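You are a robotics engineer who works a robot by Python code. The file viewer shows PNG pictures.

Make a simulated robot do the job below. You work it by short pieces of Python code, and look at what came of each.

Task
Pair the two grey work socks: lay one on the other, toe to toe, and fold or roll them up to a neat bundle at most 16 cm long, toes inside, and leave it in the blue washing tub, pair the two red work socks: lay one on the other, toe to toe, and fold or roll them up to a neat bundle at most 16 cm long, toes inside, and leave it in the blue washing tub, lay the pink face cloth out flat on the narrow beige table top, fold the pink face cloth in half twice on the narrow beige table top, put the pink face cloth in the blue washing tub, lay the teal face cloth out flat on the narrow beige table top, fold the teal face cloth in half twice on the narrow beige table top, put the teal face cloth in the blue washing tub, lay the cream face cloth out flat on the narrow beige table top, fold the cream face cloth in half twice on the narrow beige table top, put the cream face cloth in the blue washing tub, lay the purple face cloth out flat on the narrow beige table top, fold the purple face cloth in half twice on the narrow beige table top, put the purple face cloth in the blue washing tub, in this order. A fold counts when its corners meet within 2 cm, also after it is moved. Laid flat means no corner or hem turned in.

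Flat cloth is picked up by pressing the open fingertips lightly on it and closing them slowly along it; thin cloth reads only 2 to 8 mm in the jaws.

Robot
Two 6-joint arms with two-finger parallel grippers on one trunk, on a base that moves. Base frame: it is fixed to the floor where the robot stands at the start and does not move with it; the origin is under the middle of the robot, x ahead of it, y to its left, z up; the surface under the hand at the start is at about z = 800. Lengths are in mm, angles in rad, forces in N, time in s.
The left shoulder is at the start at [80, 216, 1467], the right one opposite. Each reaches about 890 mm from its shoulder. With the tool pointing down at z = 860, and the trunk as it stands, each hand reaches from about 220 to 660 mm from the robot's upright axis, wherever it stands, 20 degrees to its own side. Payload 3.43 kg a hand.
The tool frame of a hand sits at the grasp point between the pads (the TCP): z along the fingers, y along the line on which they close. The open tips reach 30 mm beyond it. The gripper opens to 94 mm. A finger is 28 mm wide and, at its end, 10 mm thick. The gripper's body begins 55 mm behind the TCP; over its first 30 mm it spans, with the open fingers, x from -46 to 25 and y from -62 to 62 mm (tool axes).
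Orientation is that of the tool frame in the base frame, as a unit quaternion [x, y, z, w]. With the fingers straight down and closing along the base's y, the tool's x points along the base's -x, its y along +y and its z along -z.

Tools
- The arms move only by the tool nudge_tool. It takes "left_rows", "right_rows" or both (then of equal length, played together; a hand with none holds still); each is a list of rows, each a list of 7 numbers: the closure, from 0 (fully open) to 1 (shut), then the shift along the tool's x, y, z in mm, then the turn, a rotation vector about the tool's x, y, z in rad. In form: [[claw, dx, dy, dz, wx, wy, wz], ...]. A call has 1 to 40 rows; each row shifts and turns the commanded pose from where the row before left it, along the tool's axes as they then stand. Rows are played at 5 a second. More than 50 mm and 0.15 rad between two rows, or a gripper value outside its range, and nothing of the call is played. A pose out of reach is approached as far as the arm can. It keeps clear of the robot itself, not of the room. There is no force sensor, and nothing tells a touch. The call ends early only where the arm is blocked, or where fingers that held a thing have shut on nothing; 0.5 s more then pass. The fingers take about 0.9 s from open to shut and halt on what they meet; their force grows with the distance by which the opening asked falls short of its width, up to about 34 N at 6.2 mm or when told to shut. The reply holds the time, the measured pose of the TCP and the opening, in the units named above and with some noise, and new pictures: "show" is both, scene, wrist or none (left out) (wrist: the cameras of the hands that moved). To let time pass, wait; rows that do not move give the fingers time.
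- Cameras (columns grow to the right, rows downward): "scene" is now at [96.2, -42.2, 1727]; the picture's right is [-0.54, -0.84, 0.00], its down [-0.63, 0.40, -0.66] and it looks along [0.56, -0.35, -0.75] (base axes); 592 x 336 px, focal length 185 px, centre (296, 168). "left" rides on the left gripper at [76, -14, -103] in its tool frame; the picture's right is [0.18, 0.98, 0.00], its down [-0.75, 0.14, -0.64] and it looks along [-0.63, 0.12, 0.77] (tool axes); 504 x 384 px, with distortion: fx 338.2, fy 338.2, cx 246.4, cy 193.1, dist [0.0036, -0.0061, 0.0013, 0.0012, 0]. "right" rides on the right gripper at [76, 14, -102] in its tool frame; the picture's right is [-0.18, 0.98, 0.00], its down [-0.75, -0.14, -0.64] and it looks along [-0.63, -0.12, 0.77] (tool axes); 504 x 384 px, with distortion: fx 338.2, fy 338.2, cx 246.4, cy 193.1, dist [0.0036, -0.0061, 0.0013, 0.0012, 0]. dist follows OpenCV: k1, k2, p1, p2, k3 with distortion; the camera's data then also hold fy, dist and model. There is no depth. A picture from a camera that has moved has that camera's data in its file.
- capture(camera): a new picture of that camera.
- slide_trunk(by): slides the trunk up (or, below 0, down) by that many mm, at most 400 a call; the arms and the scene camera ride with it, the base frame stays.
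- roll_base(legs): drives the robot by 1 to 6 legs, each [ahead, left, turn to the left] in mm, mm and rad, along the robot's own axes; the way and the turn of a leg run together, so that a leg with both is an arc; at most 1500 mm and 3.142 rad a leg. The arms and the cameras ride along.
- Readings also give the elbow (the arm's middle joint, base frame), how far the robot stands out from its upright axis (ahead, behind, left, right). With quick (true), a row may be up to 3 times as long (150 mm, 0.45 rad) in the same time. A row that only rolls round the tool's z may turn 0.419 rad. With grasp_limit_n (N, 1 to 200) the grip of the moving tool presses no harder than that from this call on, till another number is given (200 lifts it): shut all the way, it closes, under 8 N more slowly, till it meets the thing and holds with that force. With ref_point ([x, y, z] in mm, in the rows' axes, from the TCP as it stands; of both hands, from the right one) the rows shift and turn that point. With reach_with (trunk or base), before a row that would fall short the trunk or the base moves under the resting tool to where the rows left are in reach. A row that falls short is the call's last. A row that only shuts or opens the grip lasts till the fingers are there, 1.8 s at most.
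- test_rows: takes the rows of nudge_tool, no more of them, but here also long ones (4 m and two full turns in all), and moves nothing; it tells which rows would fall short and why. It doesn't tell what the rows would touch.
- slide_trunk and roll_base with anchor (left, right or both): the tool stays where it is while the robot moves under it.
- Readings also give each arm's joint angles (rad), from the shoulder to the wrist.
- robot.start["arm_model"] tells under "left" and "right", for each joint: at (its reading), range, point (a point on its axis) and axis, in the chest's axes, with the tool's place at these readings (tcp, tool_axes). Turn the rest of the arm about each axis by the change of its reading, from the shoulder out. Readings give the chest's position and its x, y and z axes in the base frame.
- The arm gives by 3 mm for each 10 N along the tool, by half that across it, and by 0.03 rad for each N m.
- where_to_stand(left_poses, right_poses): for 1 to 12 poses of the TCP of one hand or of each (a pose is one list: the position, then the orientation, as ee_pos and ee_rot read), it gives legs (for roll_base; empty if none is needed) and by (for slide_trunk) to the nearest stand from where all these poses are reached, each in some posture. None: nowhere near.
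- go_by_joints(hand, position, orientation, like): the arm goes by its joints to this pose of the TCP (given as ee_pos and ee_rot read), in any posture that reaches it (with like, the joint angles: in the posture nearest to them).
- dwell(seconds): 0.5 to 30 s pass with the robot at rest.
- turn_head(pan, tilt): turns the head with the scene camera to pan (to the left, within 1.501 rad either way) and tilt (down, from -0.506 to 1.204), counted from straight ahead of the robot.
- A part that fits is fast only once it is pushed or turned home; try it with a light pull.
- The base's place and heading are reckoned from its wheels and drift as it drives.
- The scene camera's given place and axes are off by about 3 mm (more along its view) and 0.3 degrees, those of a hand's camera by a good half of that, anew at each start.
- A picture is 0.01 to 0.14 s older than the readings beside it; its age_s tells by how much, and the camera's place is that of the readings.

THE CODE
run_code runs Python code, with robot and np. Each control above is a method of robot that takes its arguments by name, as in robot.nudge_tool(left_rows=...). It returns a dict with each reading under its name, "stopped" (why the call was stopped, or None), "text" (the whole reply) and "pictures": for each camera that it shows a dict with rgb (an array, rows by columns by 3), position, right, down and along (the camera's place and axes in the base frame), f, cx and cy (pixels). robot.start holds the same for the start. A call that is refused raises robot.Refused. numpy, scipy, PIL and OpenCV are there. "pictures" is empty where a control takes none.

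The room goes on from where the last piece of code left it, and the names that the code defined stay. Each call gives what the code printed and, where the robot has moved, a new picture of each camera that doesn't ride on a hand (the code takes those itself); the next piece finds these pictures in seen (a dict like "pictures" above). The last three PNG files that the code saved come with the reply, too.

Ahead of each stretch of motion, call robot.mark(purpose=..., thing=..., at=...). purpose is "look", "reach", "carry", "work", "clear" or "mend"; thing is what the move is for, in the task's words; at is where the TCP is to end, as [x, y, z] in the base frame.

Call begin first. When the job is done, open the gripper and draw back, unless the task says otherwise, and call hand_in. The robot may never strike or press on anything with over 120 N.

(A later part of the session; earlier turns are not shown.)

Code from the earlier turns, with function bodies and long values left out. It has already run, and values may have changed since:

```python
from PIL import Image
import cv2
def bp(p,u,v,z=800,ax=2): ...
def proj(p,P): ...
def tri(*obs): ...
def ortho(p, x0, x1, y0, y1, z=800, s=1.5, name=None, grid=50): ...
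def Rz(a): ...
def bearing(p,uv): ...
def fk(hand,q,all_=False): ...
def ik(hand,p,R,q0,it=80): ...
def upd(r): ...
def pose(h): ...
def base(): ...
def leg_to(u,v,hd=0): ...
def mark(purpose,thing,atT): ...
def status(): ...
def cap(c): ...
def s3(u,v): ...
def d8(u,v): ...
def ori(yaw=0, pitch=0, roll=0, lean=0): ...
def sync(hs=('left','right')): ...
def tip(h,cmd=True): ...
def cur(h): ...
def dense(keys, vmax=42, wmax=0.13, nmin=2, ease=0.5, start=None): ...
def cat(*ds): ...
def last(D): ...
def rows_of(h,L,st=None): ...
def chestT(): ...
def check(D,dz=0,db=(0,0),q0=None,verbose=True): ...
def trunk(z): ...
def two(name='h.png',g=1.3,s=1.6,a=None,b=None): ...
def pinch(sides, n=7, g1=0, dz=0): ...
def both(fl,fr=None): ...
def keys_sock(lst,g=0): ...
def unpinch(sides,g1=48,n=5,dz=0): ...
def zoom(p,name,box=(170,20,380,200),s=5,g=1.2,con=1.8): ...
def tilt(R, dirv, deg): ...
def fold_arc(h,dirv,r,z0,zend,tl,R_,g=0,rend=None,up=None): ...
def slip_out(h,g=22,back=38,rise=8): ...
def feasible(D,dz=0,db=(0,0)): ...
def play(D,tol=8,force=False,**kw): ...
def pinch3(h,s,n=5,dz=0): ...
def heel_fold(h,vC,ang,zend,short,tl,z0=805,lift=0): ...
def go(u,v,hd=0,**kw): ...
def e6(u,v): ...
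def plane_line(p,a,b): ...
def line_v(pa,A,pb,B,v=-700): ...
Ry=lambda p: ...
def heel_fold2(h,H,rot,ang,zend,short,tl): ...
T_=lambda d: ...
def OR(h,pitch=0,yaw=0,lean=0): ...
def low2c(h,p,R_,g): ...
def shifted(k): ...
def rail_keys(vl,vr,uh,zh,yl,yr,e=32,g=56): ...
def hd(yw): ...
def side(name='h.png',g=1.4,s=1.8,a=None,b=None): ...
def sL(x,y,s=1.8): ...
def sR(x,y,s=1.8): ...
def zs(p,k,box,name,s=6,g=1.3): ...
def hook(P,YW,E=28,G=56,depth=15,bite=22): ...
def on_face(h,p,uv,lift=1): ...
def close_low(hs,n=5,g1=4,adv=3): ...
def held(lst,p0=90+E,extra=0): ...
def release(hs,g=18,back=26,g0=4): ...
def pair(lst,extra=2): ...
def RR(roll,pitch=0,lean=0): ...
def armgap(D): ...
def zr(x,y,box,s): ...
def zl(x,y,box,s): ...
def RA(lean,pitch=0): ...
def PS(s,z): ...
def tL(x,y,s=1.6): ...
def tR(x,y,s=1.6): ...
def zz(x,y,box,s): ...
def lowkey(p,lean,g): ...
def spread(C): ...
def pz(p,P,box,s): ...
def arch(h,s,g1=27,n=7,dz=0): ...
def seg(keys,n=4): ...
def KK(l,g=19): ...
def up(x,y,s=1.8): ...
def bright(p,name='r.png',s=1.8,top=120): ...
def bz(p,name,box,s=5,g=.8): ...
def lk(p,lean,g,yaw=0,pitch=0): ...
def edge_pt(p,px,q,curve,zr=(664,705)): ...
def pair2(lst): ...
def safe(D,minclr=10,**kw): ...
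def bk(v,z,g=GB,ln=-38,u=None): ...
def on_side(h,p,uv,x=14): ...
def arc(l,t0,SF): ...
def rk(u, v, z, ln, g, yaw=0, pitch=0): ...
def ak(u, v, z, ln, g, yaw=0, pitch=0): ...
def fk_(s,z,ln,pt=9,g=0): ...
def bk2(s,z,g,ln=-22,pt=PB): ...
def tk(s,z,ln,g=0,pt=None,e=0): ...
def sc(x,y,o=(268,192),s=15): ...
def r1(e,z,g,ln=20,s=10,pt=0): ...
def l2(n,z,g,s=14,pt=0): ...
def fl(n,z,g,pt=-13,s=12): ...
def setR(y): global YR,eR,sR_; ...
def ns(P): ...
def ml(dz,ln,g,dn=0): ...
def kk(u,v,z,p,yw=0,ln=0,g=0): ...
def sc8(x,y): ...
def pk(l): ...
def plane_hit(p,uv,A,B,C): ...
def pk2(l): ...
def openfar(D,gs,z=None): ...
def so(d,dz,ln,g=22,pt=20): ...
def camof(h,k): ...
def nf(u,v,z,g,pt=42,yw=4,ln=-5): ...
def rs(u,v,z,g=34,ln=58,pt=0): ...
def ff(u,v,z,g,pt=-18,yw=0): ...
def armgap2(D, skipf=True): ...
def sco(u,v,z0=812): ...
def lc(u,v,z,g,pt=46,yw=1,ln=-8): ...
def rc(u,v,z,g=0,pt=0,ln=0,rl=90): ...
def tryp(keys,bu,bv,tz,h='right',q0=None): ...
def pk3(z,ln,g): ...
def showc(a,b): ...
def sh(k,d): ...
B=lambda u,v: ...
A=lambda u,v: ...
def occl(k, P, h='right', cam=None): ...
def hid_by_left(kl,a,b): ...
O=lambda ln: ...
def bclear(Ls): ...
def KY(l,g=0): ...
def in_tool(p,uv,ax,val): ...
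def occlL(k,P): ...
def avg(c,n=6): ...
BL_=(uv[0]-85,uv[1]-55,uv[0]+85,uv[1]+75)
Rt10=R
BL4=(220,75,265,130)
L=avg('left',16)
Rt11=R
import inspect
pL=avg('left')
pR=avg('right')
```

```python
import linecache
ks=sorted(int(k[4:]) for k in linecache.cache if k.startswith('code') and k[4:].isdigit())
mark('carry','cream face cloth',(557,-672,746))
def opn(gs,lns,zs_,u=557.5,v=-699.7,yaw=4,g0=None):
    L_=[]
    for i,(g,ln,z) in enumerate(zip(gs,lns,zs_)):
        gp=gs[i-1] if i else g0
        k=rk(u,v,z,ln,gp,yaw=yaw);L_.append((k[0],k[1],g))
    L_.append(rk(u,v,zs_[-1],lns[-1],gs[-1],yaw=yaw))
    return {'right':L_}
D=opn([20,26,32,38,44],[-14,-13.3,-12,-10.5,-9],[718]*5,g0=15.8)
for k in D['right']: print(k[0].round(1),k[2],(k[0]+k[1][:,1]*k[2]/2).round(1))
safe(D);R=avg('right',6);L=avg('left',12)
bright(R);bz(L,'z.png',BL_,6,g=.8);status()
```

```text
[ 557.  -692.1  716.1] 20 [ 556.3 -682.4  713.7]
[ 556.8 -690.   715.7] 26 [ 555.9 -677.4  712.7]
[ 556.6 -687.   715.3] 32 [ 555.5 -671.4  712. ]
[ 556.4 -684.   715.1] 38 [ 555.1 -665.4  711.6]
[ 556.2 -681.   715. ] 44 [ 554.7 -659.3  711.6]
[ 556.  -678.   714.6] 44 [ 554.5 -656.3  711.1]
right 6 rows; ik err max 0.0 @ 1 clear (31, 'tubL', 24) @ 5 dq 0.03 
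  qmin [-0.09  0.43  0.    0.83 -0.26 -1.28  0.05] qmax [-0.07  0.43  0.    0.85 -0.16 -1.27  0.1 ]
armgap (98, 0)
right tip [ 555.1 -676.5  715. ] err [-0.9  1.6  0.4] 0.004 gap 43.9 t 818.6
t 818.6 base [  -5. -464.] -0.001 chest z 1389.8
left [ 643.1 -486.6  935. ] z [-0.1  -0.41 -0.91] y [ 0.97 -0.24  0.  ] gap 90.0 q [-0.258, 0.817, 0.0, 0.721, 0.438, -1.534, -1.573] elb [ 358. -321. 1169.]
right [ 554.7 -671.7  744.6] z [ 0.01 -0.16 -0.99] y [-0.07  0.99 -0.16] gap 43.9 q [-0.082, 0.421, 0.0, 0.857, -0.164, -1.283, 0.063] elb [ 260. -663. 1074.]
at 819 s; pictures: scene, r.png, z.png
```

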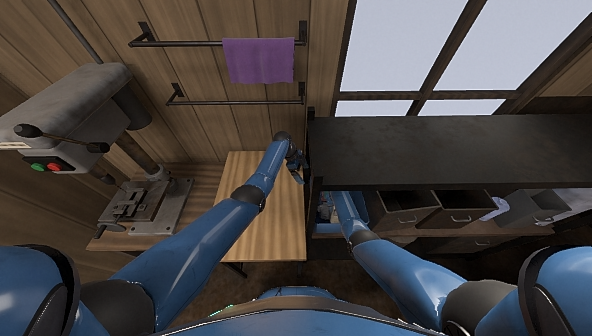

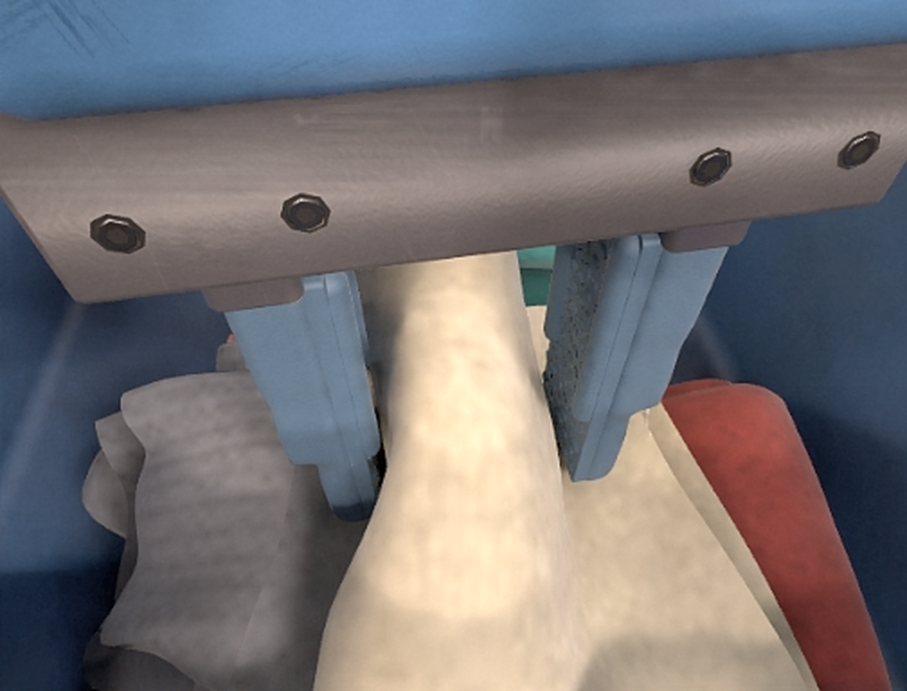

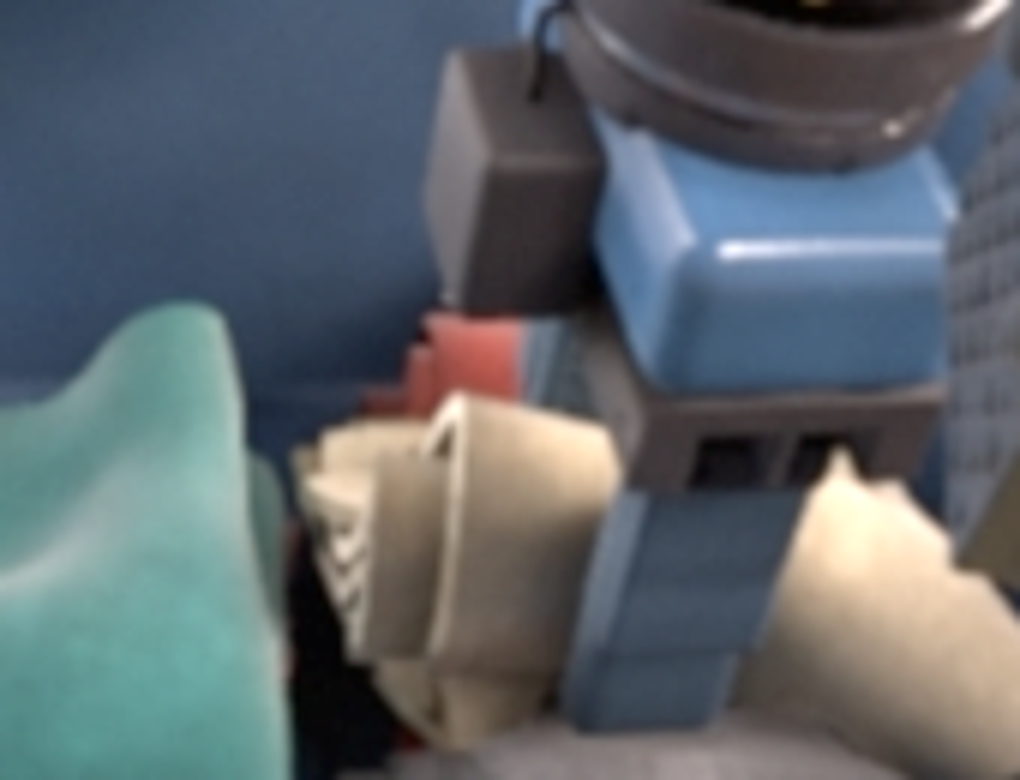

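```python
L=avg('left',24);R=avg('right',8)
B5=(215,60,275,140);bz(L,'z.png',B5,13,g=.7)
print(L['position'].round(),R['position'].round())
for nm,q in(('crease foot',(440,745)),('crease foot2',(375,690)),('outer apex',(455,398)),('inner apex',(380,462)),('left fingertip',(570,725)),('outer foot',(428,660)),('inner foot',(362,660)),('L1 corner',(300,455)),('corner b',(305,485))):
    print(nm,[bp(L,*zz(*q,BL_,6),u,0).round().astype(int).tolist() for u in(595,600,605,610)],'|',[bp(L,*zz(*q,BL_,6),v,1).round().astype(int).tolist() for v in(-660,-675,-690)])
bright(L,'l.png')
```

```text
[ 656. -374.  996.] [ 477. -647.  844.]
crease foot [[595, -622, 734], [600, -602, 756], [605, -582, 777], [610, -562, 798]] | [[586, -660, 694], [582, -675, 679], [578, -690, 663]]
crease foot2 [[595, -684, 685], [600, -658, 710], [605, -633, 736], [610, -608, 761]] | [[600, -660, 709], [597, -675, 694], [594, -690, 679]]
outer apex [[595, -646, 788], [600, -624, 805], [605, -601, 822], [610, -579, 839]] | [[592, -660, 778], [588, -675, 766], [585, -690, 755]]
inner apex [[595, -708, 724], [600, -681, 746], [605, -653, 769], [610, -626, 791]] | [[604, -660, 763], [601, -675, 751], [598, -690, 739]]
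left fingertip [[595, -557, 806], [600, -542, 822], [605, -527, 837], [610, -512, 853]] | [[561, -660, 700], [556, -675, 684], [551, -690, 669]]
outer foot [[595, -639, 736], [600, -618, 758], [605, -596, 779], [610, -575, 800]] | [[590, -660, 716], [587, -675, 702], [583, -690, 687]]
inner foot [[595, -702, 675], [600, -675, 701], [605, -648, 728], [610, -622, 754]] | [[603, -660, 716], [600, -675, 702], [597, -690, 687]]
L1 corner [[595, -834, 624], [600, -797, 654], [605, -759, 684], [610, -722, 715]] | [[618, -660, 765], [616, -675, 752], [614, -690, 740]]
corner b [[595, -818, 626], [600, -782, 657], [605, -745, 687], [610, -709, 717]] | [[617, -660, 758], [615, -675, 745], [613, -690, 733]]
at 819 s; pictures: z.png, l.png
```

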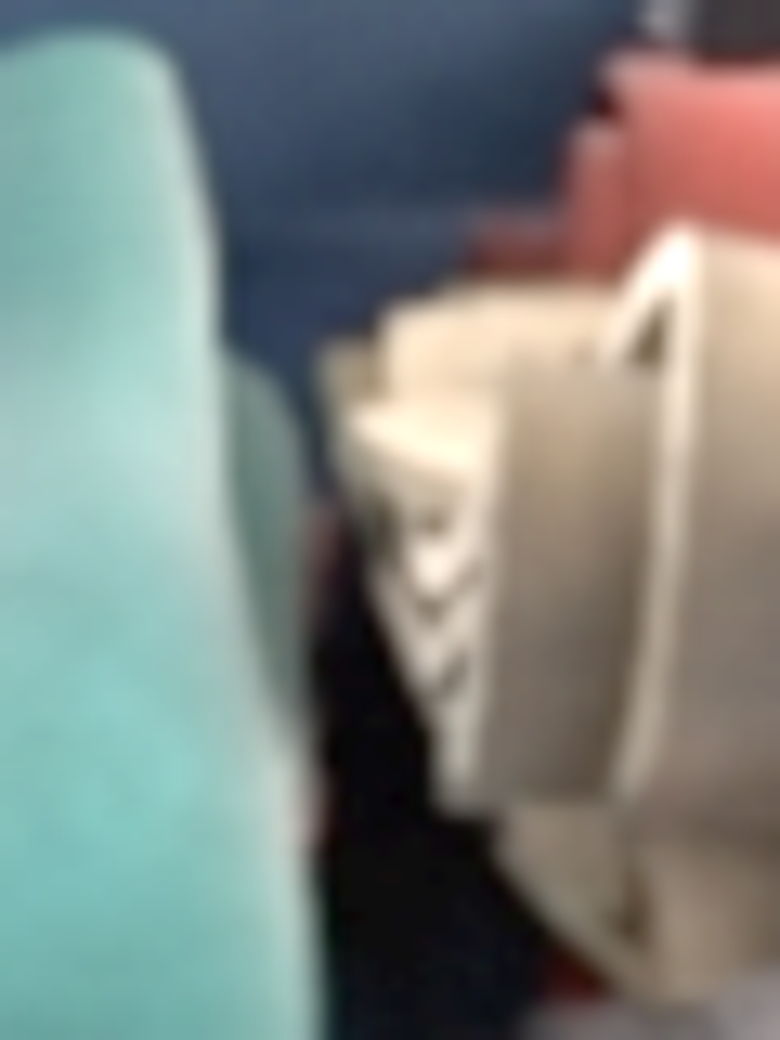

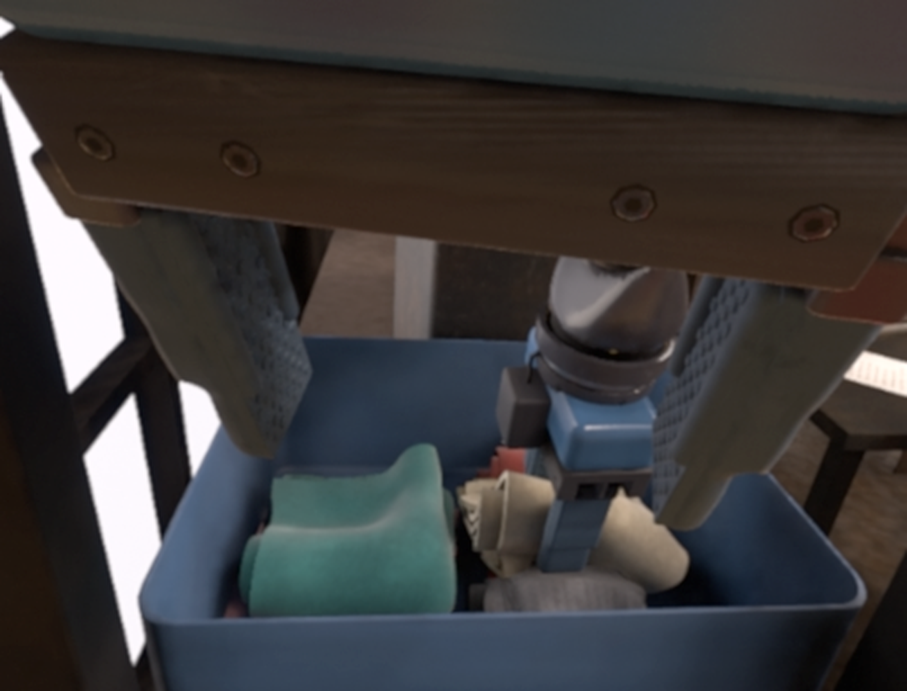

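```python
D=opn([52,60,68,76,82],[-9,-7,-5,-3.5,-2],[718]*5,g0=44,v=-700.5,u=558)
for k in D['right']: print(k[0].round(1),k[2],(k[0]+k[1][:,1]*k[2]/2).round(1))
safe(D,minclr=8);R=avg('right',6);L=avg('left',12)
bright(R);bz(L,'z.png',BL_,6,g=.8);status()
```

```text
[ 556.5 -678.8  714.6] 52 [ 554.7 -653.2  710.5]
[ 556.2 -674.8  714.8] 60 [ 554.1 -645.1  711.2]
[ 555.9 -670.7  715.4] 68 [ 553.6 -636.9  712.4]
[ 555.6 -666.6  715.9] 76 [ 553.  -628.8  713.6]
[ 555.4 -662.6  716.7] 82 [ 552.5 -621.7  715.2]
[ 555.1 -659.6  716.6] 82 [ 552.3 -618.7  715.1]
right 6 rows; ik err max 0.0 @ 0 clear (27, 'tubL', 24) @ 5 dq 0.04 
  qmin [-0.08  0.42  0.    0.84 -0.16 -1.29 -0.01] qmax [-0.05  0.43  0.    0.87 -0.04 -1.28  0.05]
armgap (105, 0)
right tip [ 554.6 -658.7  717.6] err [-0.6  0.9  1. ] 0.006 gap 82.1 t 820.6
t 820.6 base [  -5. -464.] -0.001 chest z 1389.8
left [ 643.  -486.7  935. ] z [-0.1  -0.41 -0.91] y [ 0.97 -0.24  0.  ] gap 90.0 q [-0.258, 0.817, 0.0, 0.721, 0.438, -1.534, -1.573] elb [ 358. -321. 1169.]
right [ 554.4 -657.7  747.6] z [ 0.   -0.03 -1.  ] y [-0.06  1.   -0.03] gap 82.1 q [-0.059, 0.414, 0.0, 0.887, -0.035, -1.3, 0.002] elb [ 258. -668. 1073.]
at 821 s; pictures: scene, r.png, z.png
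```

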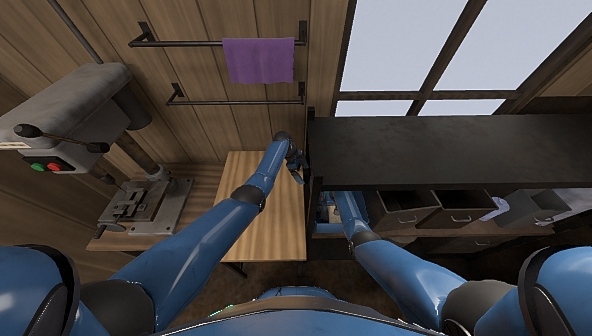

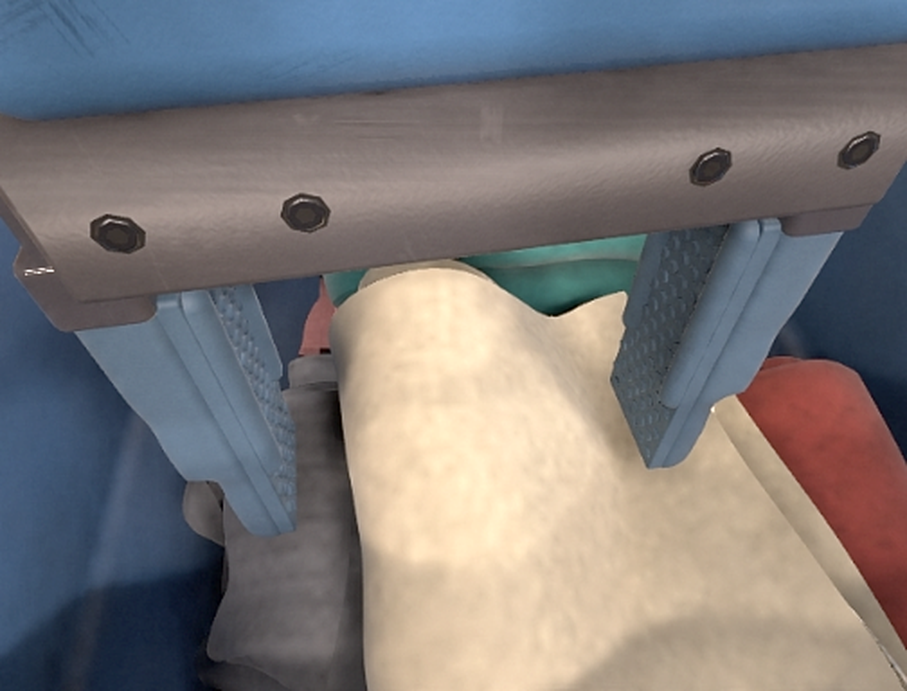

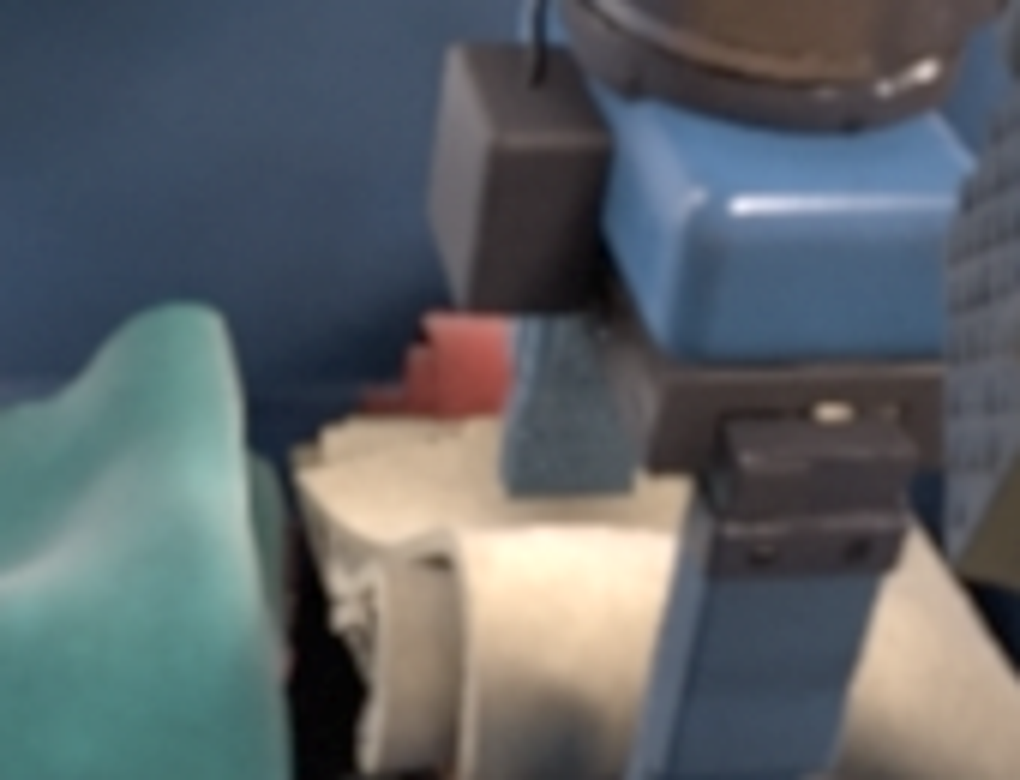

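```python
L=avg('left',24);R=avg('right',8);Rc1=R;Lc1=L
B5=(215,50,275,135);bz(L,'z.png',B5,12,g=.8)
im=ortho(R,460,640,-790,-590,715,5,grid=20);Image.fromarray((255*(im/255.)**.6).astype(np.uint8)).save('o.png')
bright(L,'l.png')
```

```text
at 821 s; pictures: z.png, o.png, l.png
```

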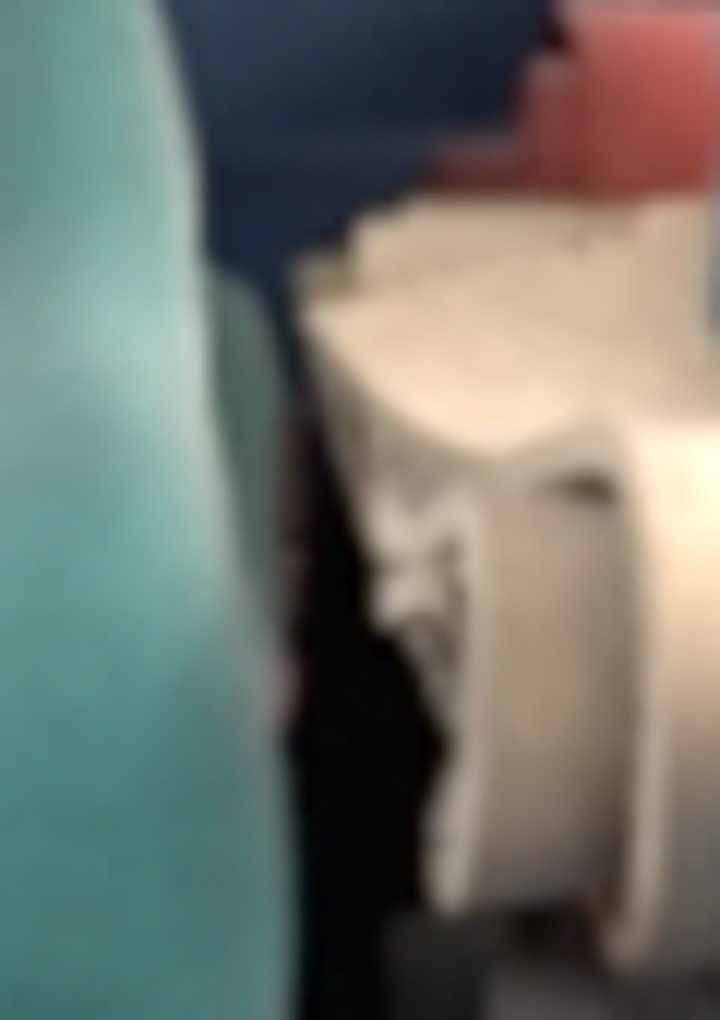

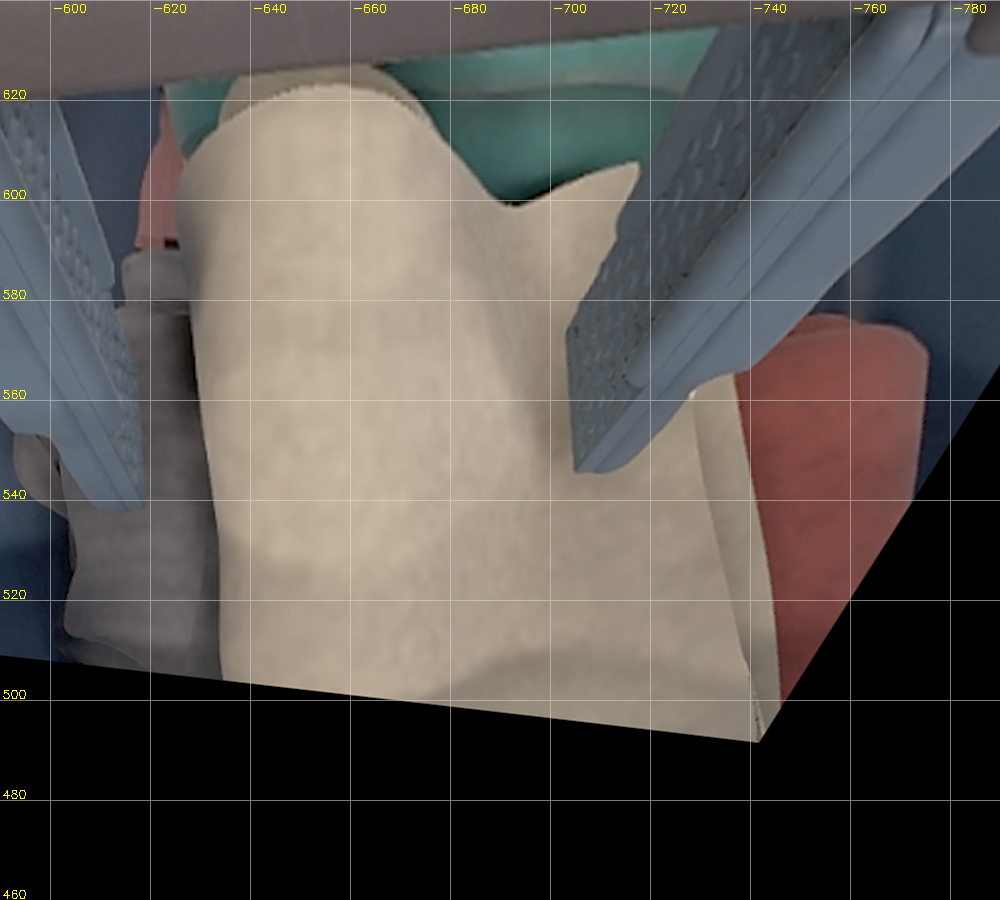

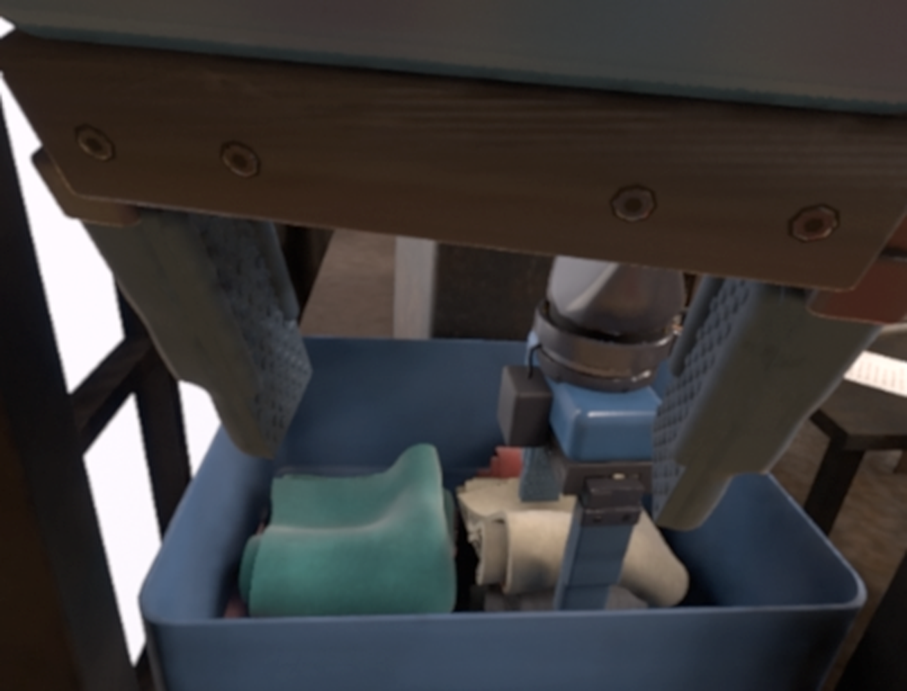

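```python
print('top corner',tri((R,*proj(R,(607.6,-717.4,715))[0]),(L,*zz(302,312,B5,12))))
for nm,q in(('L1',(292,262)),('L2',(355,222)),('x',(410,197))):
    print(nm,[bp(L,*zz(*q,B5,12),z).round().astype(int).tolist() for z in(700,705,710,715,720)])
```

```text
top corner (array([ 611.06657143, -719.31935184,  711.43568505]), [array([-0.,  0.]), array([-0., -0.])])
L1 [[610, -742, 700], [611, -736, 705], [611, -729, 710], [612, -723, 715], [613, -717, 720]]
L2 [[602, -749, 700], [603, -743, 705], [604, -737, 710], [605, -730, 715], [606, -724, 720]]
x [[595, -754, 700], [596, -748, 705], [597, -741, 710], [598, -735, 715], [599, -728, 720]]
at 821 s; pictures: none, as the robot has not moved
```

```python
mark('clear','cream face cloth',(560,-715,795))
kk=[(np.array([555,-660,745.]),ori(yaw=4,lean=-1),82),(np.array([556,-678,764.]),ori(yaw=3,lean=-3),80),(np.array([560,-718,767.]),ori(yaw=0,lean=-6),76)]
Rc=R;p0,R0=pose('right')
for P in((611,-719,711),(611,-738,703),(603,-745,705)): print(occl(kk[-1],P))
D=dense({'right':kk},vmax=[16,18,22],wmax=.08)
safe(D);R=avg('right',10);L=avg('left',24);Rc2=R;Lc2=L
bright(R);bz(L,'z.png',B5,12,g=.8)
uv=proj(R,(605,-732,708))[0].round().astype(int);B6=(uv[0]-45,uv[1]-35,uv[0]+45,uv[1]+55);bz(R,'z2.png',B6,11,g=.9);print(B6)
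```

```text
('ok', array([268.40038276, 156.78856576]))
('ok', array([242.02526678, 152.75100193]))
('ok', array([229.43346552, 145.64913717]))
right 7 rows; ik err max 0.0 @ 1 clear (33, 'tubL', 24) @ 0 dq 0.07 
  qmin [-0.05  0.37  0.    0.92 -0.11 -1.48 -0.02] qmax [ 0.03  0.41  0.    1.11 -0.02 -1.32 -0.01]
armgap (106, 2)
right tip [ 559.5 -717.1  768.1] err [-0.4  0.9  1.1] 0.003 gap 76.0 t 822.5
(np.int64(202), np.int64(113), np.int64(292), np.int64(203))
at 822 s; pictures: scene, r.png, z.png, z2.png
```

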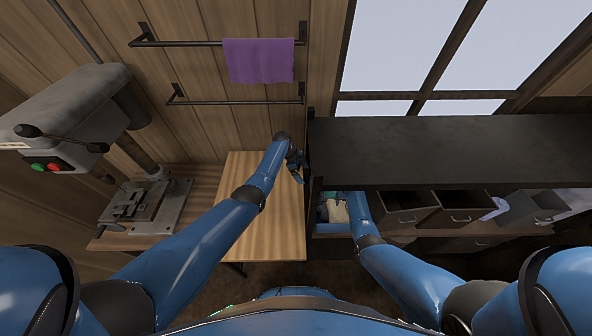

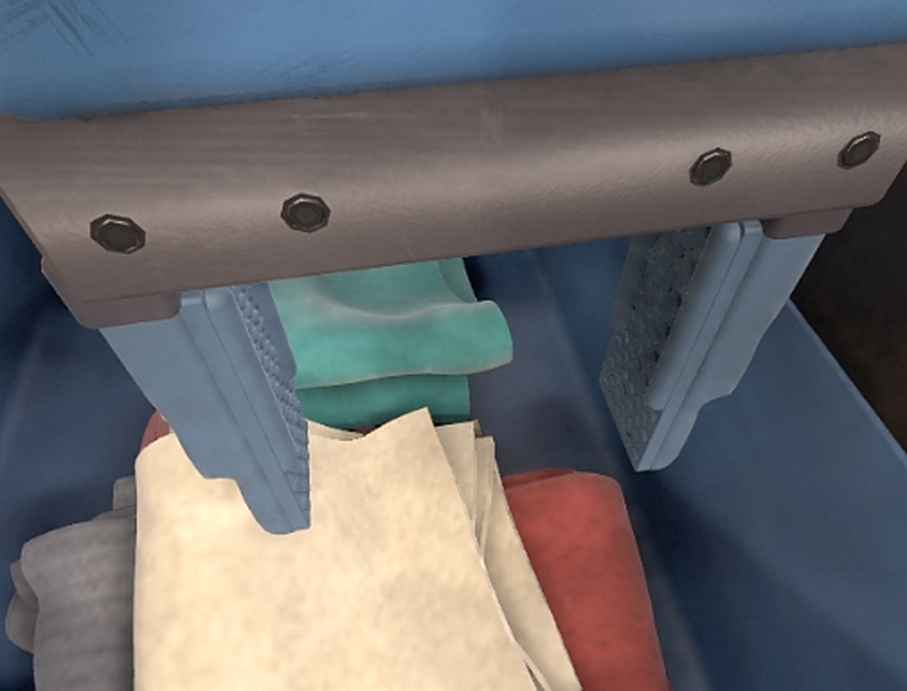

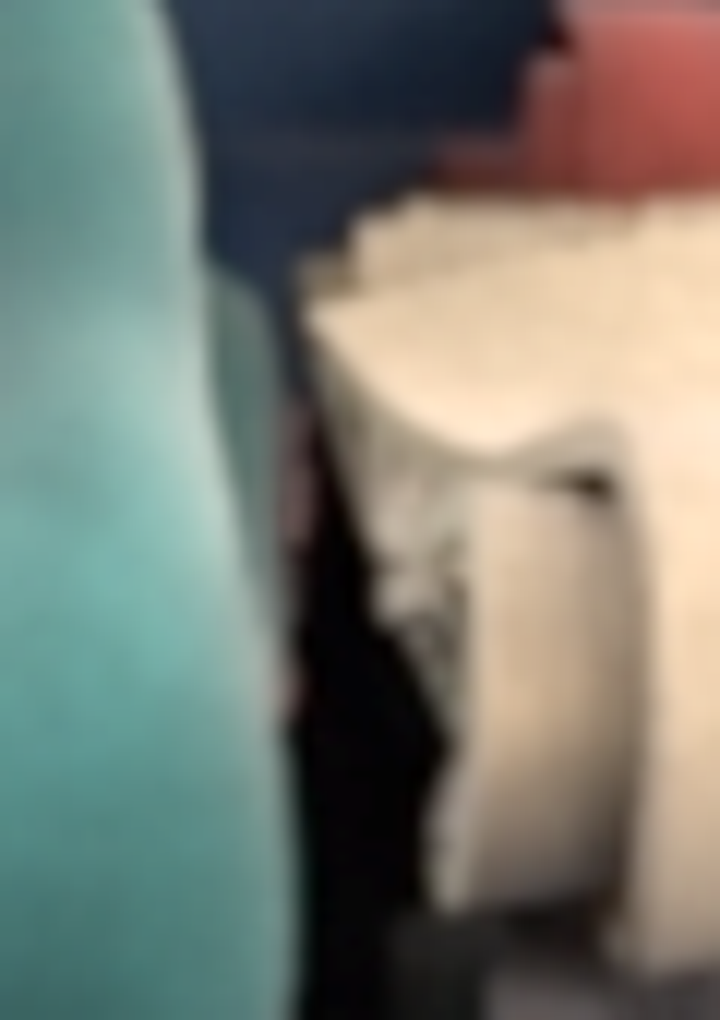

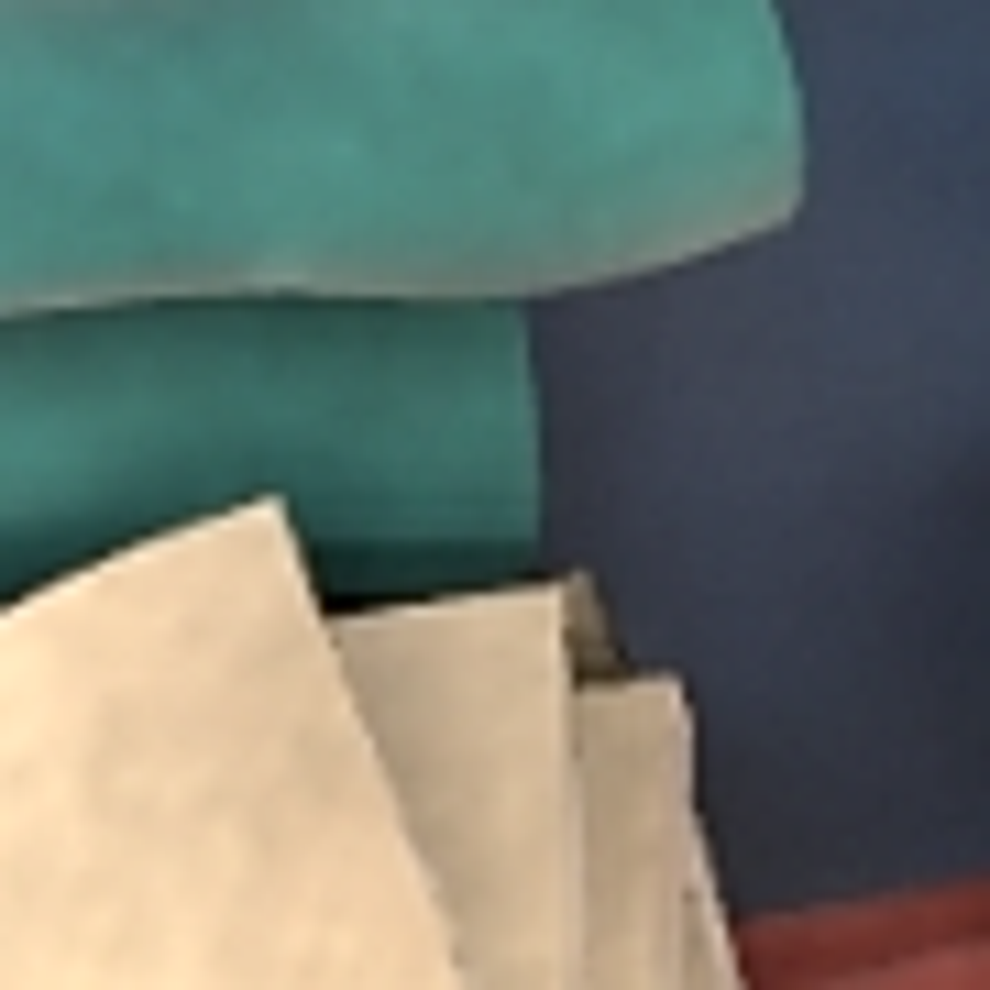

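```python
C4={}
for nm,a,b in(('L4',(279,493),(300,314)),('L3',(562,583),(355,220)),('L2',(682,676),(410,196)),('L1',(584,569),(292,260))):
    X,e=tri((R,*zz(*a,B6,11)),(L,*zz(*b,B5,12)));C4[nm]=X;print(nm,X.round(1),e)
import itertools
for a,b in itertools.combinations(C4,2): print(a,b,round(np.linalg.norm(C4[a]-C4[b]),1),round(np.linalg.norm((C4[a]-C4[b])[:2]),1))
print(tri((R,*zz(279,493,B6,11)),(Rc1,*proj(Rc1,(607.6,-717.4,715))[0])))
im=ortho(R,460,640,-790,-590,712,5,grid=20);Image.fromarray((255*(im/255.)**.6).astype(np.uint8)).save('o.png')
```

```text
L4 [ 611.4 -719.6  711.3] [array([ 0.2, -0.3]), array([0.1, 0.1])]
L3 [ 603.8 -736.1  710.5] [array([-0.1,  0.2]), array([-0.1, -0.1])]
L2 [ 597.  -742.2  709.3] [array([0., 0.]), array([-0., -0.])]
L1 [ 610.  -739.7  702. ] [array([-0. ,  0.1]), array([-0., -0.])]
L4 L3 18.2 18.2
L4 L2 26.9 26.8
L4 L1 22.2 20.2
L3 L2 9.2 9.1
L3 L1 11.2 7.2
L2 L1 15.1 13.3
(array([ 612.295     , -719.91859175,  710.2388095 ]), [array([-0.1, -0.1]), array([0.1, 0.1])])
at 822 s; pictures: o.png
```

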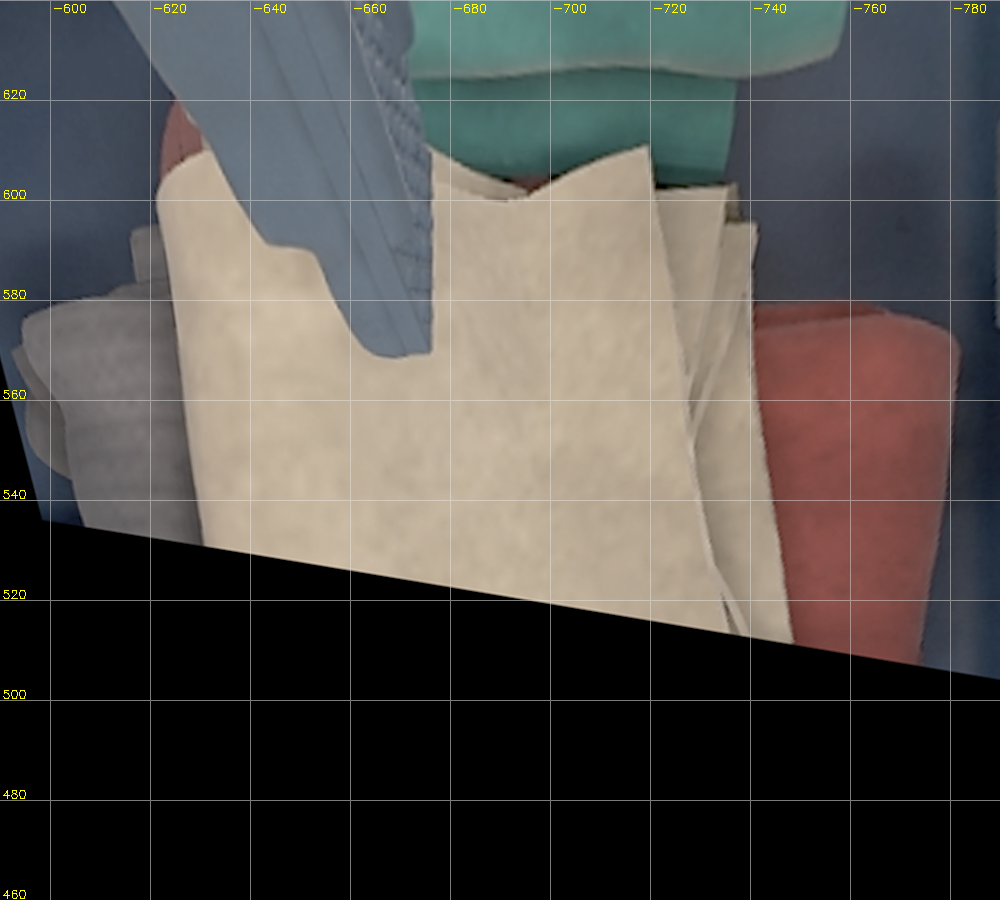

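```python
B7=(185,50,275,110);bz(L,'z.png',B7,11,g=1.3)
B8=(190,20,300,190);a=R['rgb'][B8[1]:B8[3],B8[0]:B8[2]][::-1,::-1].astype(float).mean(2);lo,hi=np.percentile(a,[35,99.7]);Image.fromarray((255*np.clip((a-lo)/(hi-lo),0,1)).astype(np.uint8)).resize((110*6,170*6),Image.BICUBIC).save('z2.png')
# L4 right edge: points from the right camera's ortho at z=712, projected into the left picture for trial heights
for P in((600,-721),(580,-724.6),(560,-727.8),(540,-730.5),(520,-734.5)):
    uv=proj(R,(*P,712))[0]
    print(P,[(z,bp(R,*uv,z)[:2].round().astype(int).tolist(),pz(L,bp(R,*uv,z),B7,11).astype(int).tolist()) for z in(710,714,718,722)])
```

```text
(600, -721) [(710, [601, -721], [357, 11]), (714, [599, -721], [382, -12]), (718, [596, -720], [406, -36]), (722, [594, -719], [431, -59])]
(580, -724.6) [(710, [581, -725], [522, -8]), (714, [579, -724], [543, -30]), (718, [577, -723], [565, -53]), (722, [575, -723], [587, -76])]
(560, -727.8) [(710, [561, -728], [683, -23]), (714, [559, -727], [702, -45]), (718, [558, -727], [720, -67]), (722, [556, -726], [739, -90])]
(540, -730.5) [(710, [541, -731], [842, -36]), (714, [539, -730], [858, -57]), (718, [538, -729], [874, -79]), (722, [537, -728], [890, -101])]
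(520, -734.5) [(710, [520, -735], [995, -55]), (714, [520, -734], [1008, -76]), (718, [519, -733], [1021, -97]), (722, [518, -732], [1035, -119])]
at 822 s; pictures: z.png, z2.png
```

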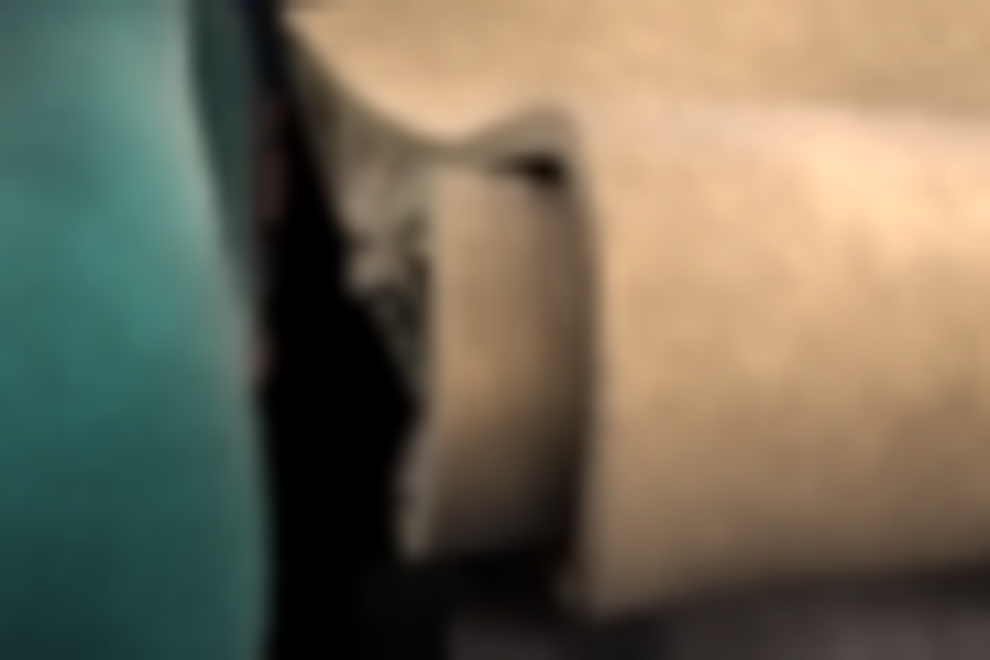

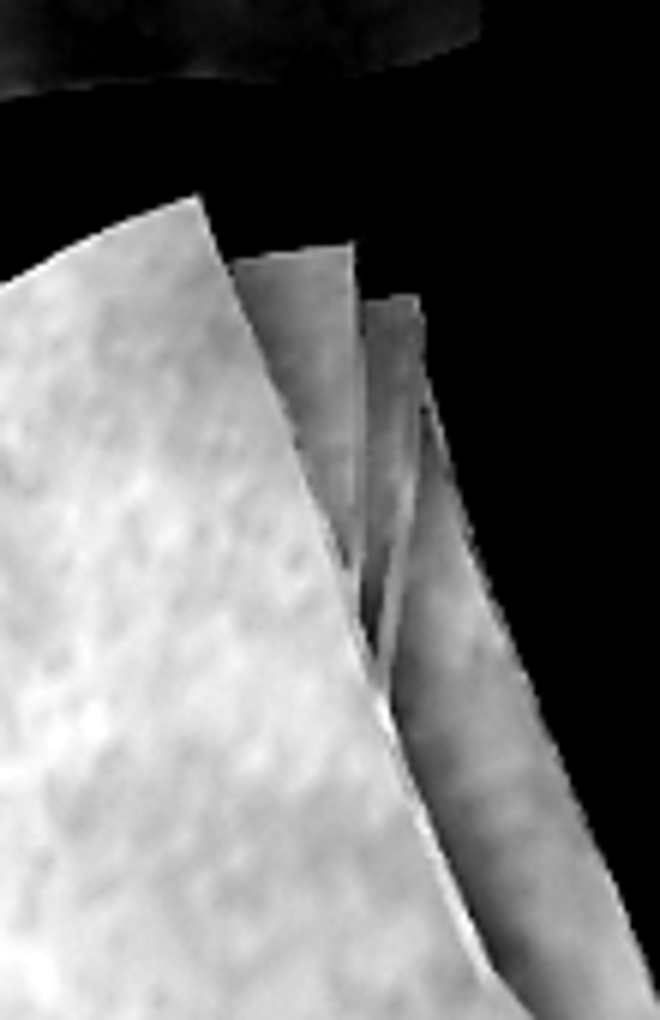

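```python
B7=(185,90,275,135);a=L['rgb'][B7[1]:B7[3],B7[0]:B7[2]][::-1,::-1].astype(float)[:,:,1];lo,hi=np.percentile(a,[50,99.7]);im=Image.fromarray((255*np.clip((a-lo)/(hi-lo),0,1)).astype(np.uint8)).resize((90*12,45*12),Image.BICUBIC).convert('RGB');im=np.array(im)
for P in((600,-721),(580,-724.6),(560,-727.8),(540,-730.5)):
    uv=proj(R,(*P,712))[0]
    for z,c in((710,(255,0,0)),(714,(0,160,0)),(718,(0,0,255))):
        q=pz(L,bp(R,*uv,z),B7,12).astype(int);cv2.circle(im,(int(q[0]),int(q[1])),3,c,-1)
Image.fromarray(im).save('z.png')
```

```text
at 822 s; pictures: z.png
```

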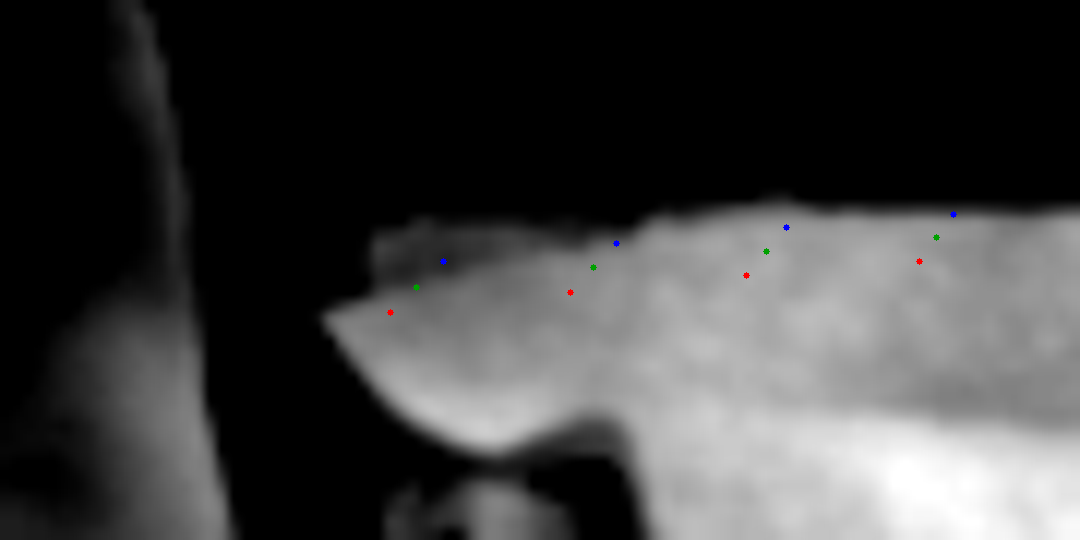

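```python
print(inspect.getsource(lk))
mark('mend','cream face cloth',(577,-737,746))
kk=[lk(572,-704,748,-8,52,yaw=3),lk(578,-712,724,-9,42,yaw=5),lk(578,-713,713.5,-9,42,yaw=5)]
Rc=R;p0,R0=pose('right')
for P in((611,-719,711),(611,-738,703),(603,-745,705)): print(occl(kk[-1],P))
D=dense({'right':kk},vmax=[22,14,5],wmax=.08)
D=cat(D,{'right':[kk[-1],lk(577.5,-716,713.5,-9,42,yaw=5),lk(577,-719,713.5,-9,42,yaw=5)]})
safe(D);R=avg('right',10);L=avg('left',24)
def look4(R,L):
    global B6
    bz(L,'z.png',B5,12,g=.8)
    uv=proj(R,(605,-732,708))[0].round().astype(int);B6=(uv[0]-55,uv[1]-35,uv[0]+55,uv[1]+65);bz(R,'z2.png',B6,9,g=.9);print(B6)
    print({k:(pz(R,X,B6,9).tolist(),pz(L,X,B5,12).tolist()) for k,X in C4.items()})
bright(R);look4(R,L)
```

```text
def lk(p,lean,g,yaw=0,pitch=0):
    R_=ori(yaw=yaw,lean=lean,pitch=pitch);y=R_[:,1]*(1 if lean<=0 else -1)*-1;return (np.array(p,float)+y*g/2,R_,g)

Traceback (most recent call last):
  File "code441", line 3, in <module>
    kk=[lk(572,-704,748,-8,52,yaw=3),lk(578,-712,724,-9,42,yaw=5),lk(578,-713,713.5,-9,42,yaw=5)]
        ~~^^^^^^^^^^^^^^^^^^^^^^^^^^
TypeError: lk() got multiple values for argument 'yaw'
at 822 s; pictures: none, as the robot has not moved
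```

```python
kk=[lk((572,-704,748),-8,52,yaw=3),lk((578,-712,724),-9,42,yaw=5),lk((578,-713,713.5),-9,42,yaw=5)]
print(kk[-1][0])
Rc=R;p0,R0=pose('right')
for P in((611,-719,711),(611,-738,703),(603,-745,705)): print(occl(kk[-1],P))
D=dense({'right':kk},vmax=[22,14,5],wmax=.08)
D=cat(D,{'right':[kk[-1],lk((577.5,-716,713.5),-9,42,yaw=5),lk((577,-719,713.5),-9,42,yaw=5)]})
safe(D);R=avg('right',10);L=avg('left',24)
def look4(R,L):
    global B6
    bz(L,'z.png',B5,12,g=.8)
    uv=proj(R,(605,-732,708))[0].round().astype(int);B6=(uv[0]-55,uv[1]-35,uv[0]+55,uv[1]+65);bz(R,'z2.png',B6,9,g=.9);print(B6)
    print({k:(pz(R,X,B6,9).tolist(),pz(L,X,B5,12).tolist()) for k,X in C4.items()})
bright(R);look4(R,L)
```

```text
[ 579.80773693 -733.66252765  716.78512377]
('ok', array([283.23570841, 181.11110553]))
('ok', array([249.01239669, 170.98248456]))
('ok', array([233.86233074, 160.95926038]))
right 9 rows; ik err max 0.0 @ 2 clear (37, 'topshelf', 11) @ 4 dq 0.12 
  qmin [ 0.03  0.41  0.    0.68 -0.17 -1.43 -0.08] qmax [ 0.05  0.53  0.    1.02 -0.13 -1.2  -0.05]
armgap (155, 0)
right tip [ 577.6 -738.3  716.9] err [-1.1  1.4  0.1] 0.002 gap 42.1 t 824.7
(np.int64(212), np.int64(137), np.int64(322), np.int64(237))
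{'L4': ([270.0, 454.0], [299.0, 312.0]), 'L3': ([563.0, 573.0], [357.0, 221.0]), 'L2': ([678.0, 685.0], [411.0, 196.0]), 'L1': ([597.0, 579.0], [293.0, 261.0])}
at 825 s; pictures: scene, r.png, z.png, z2.png
```

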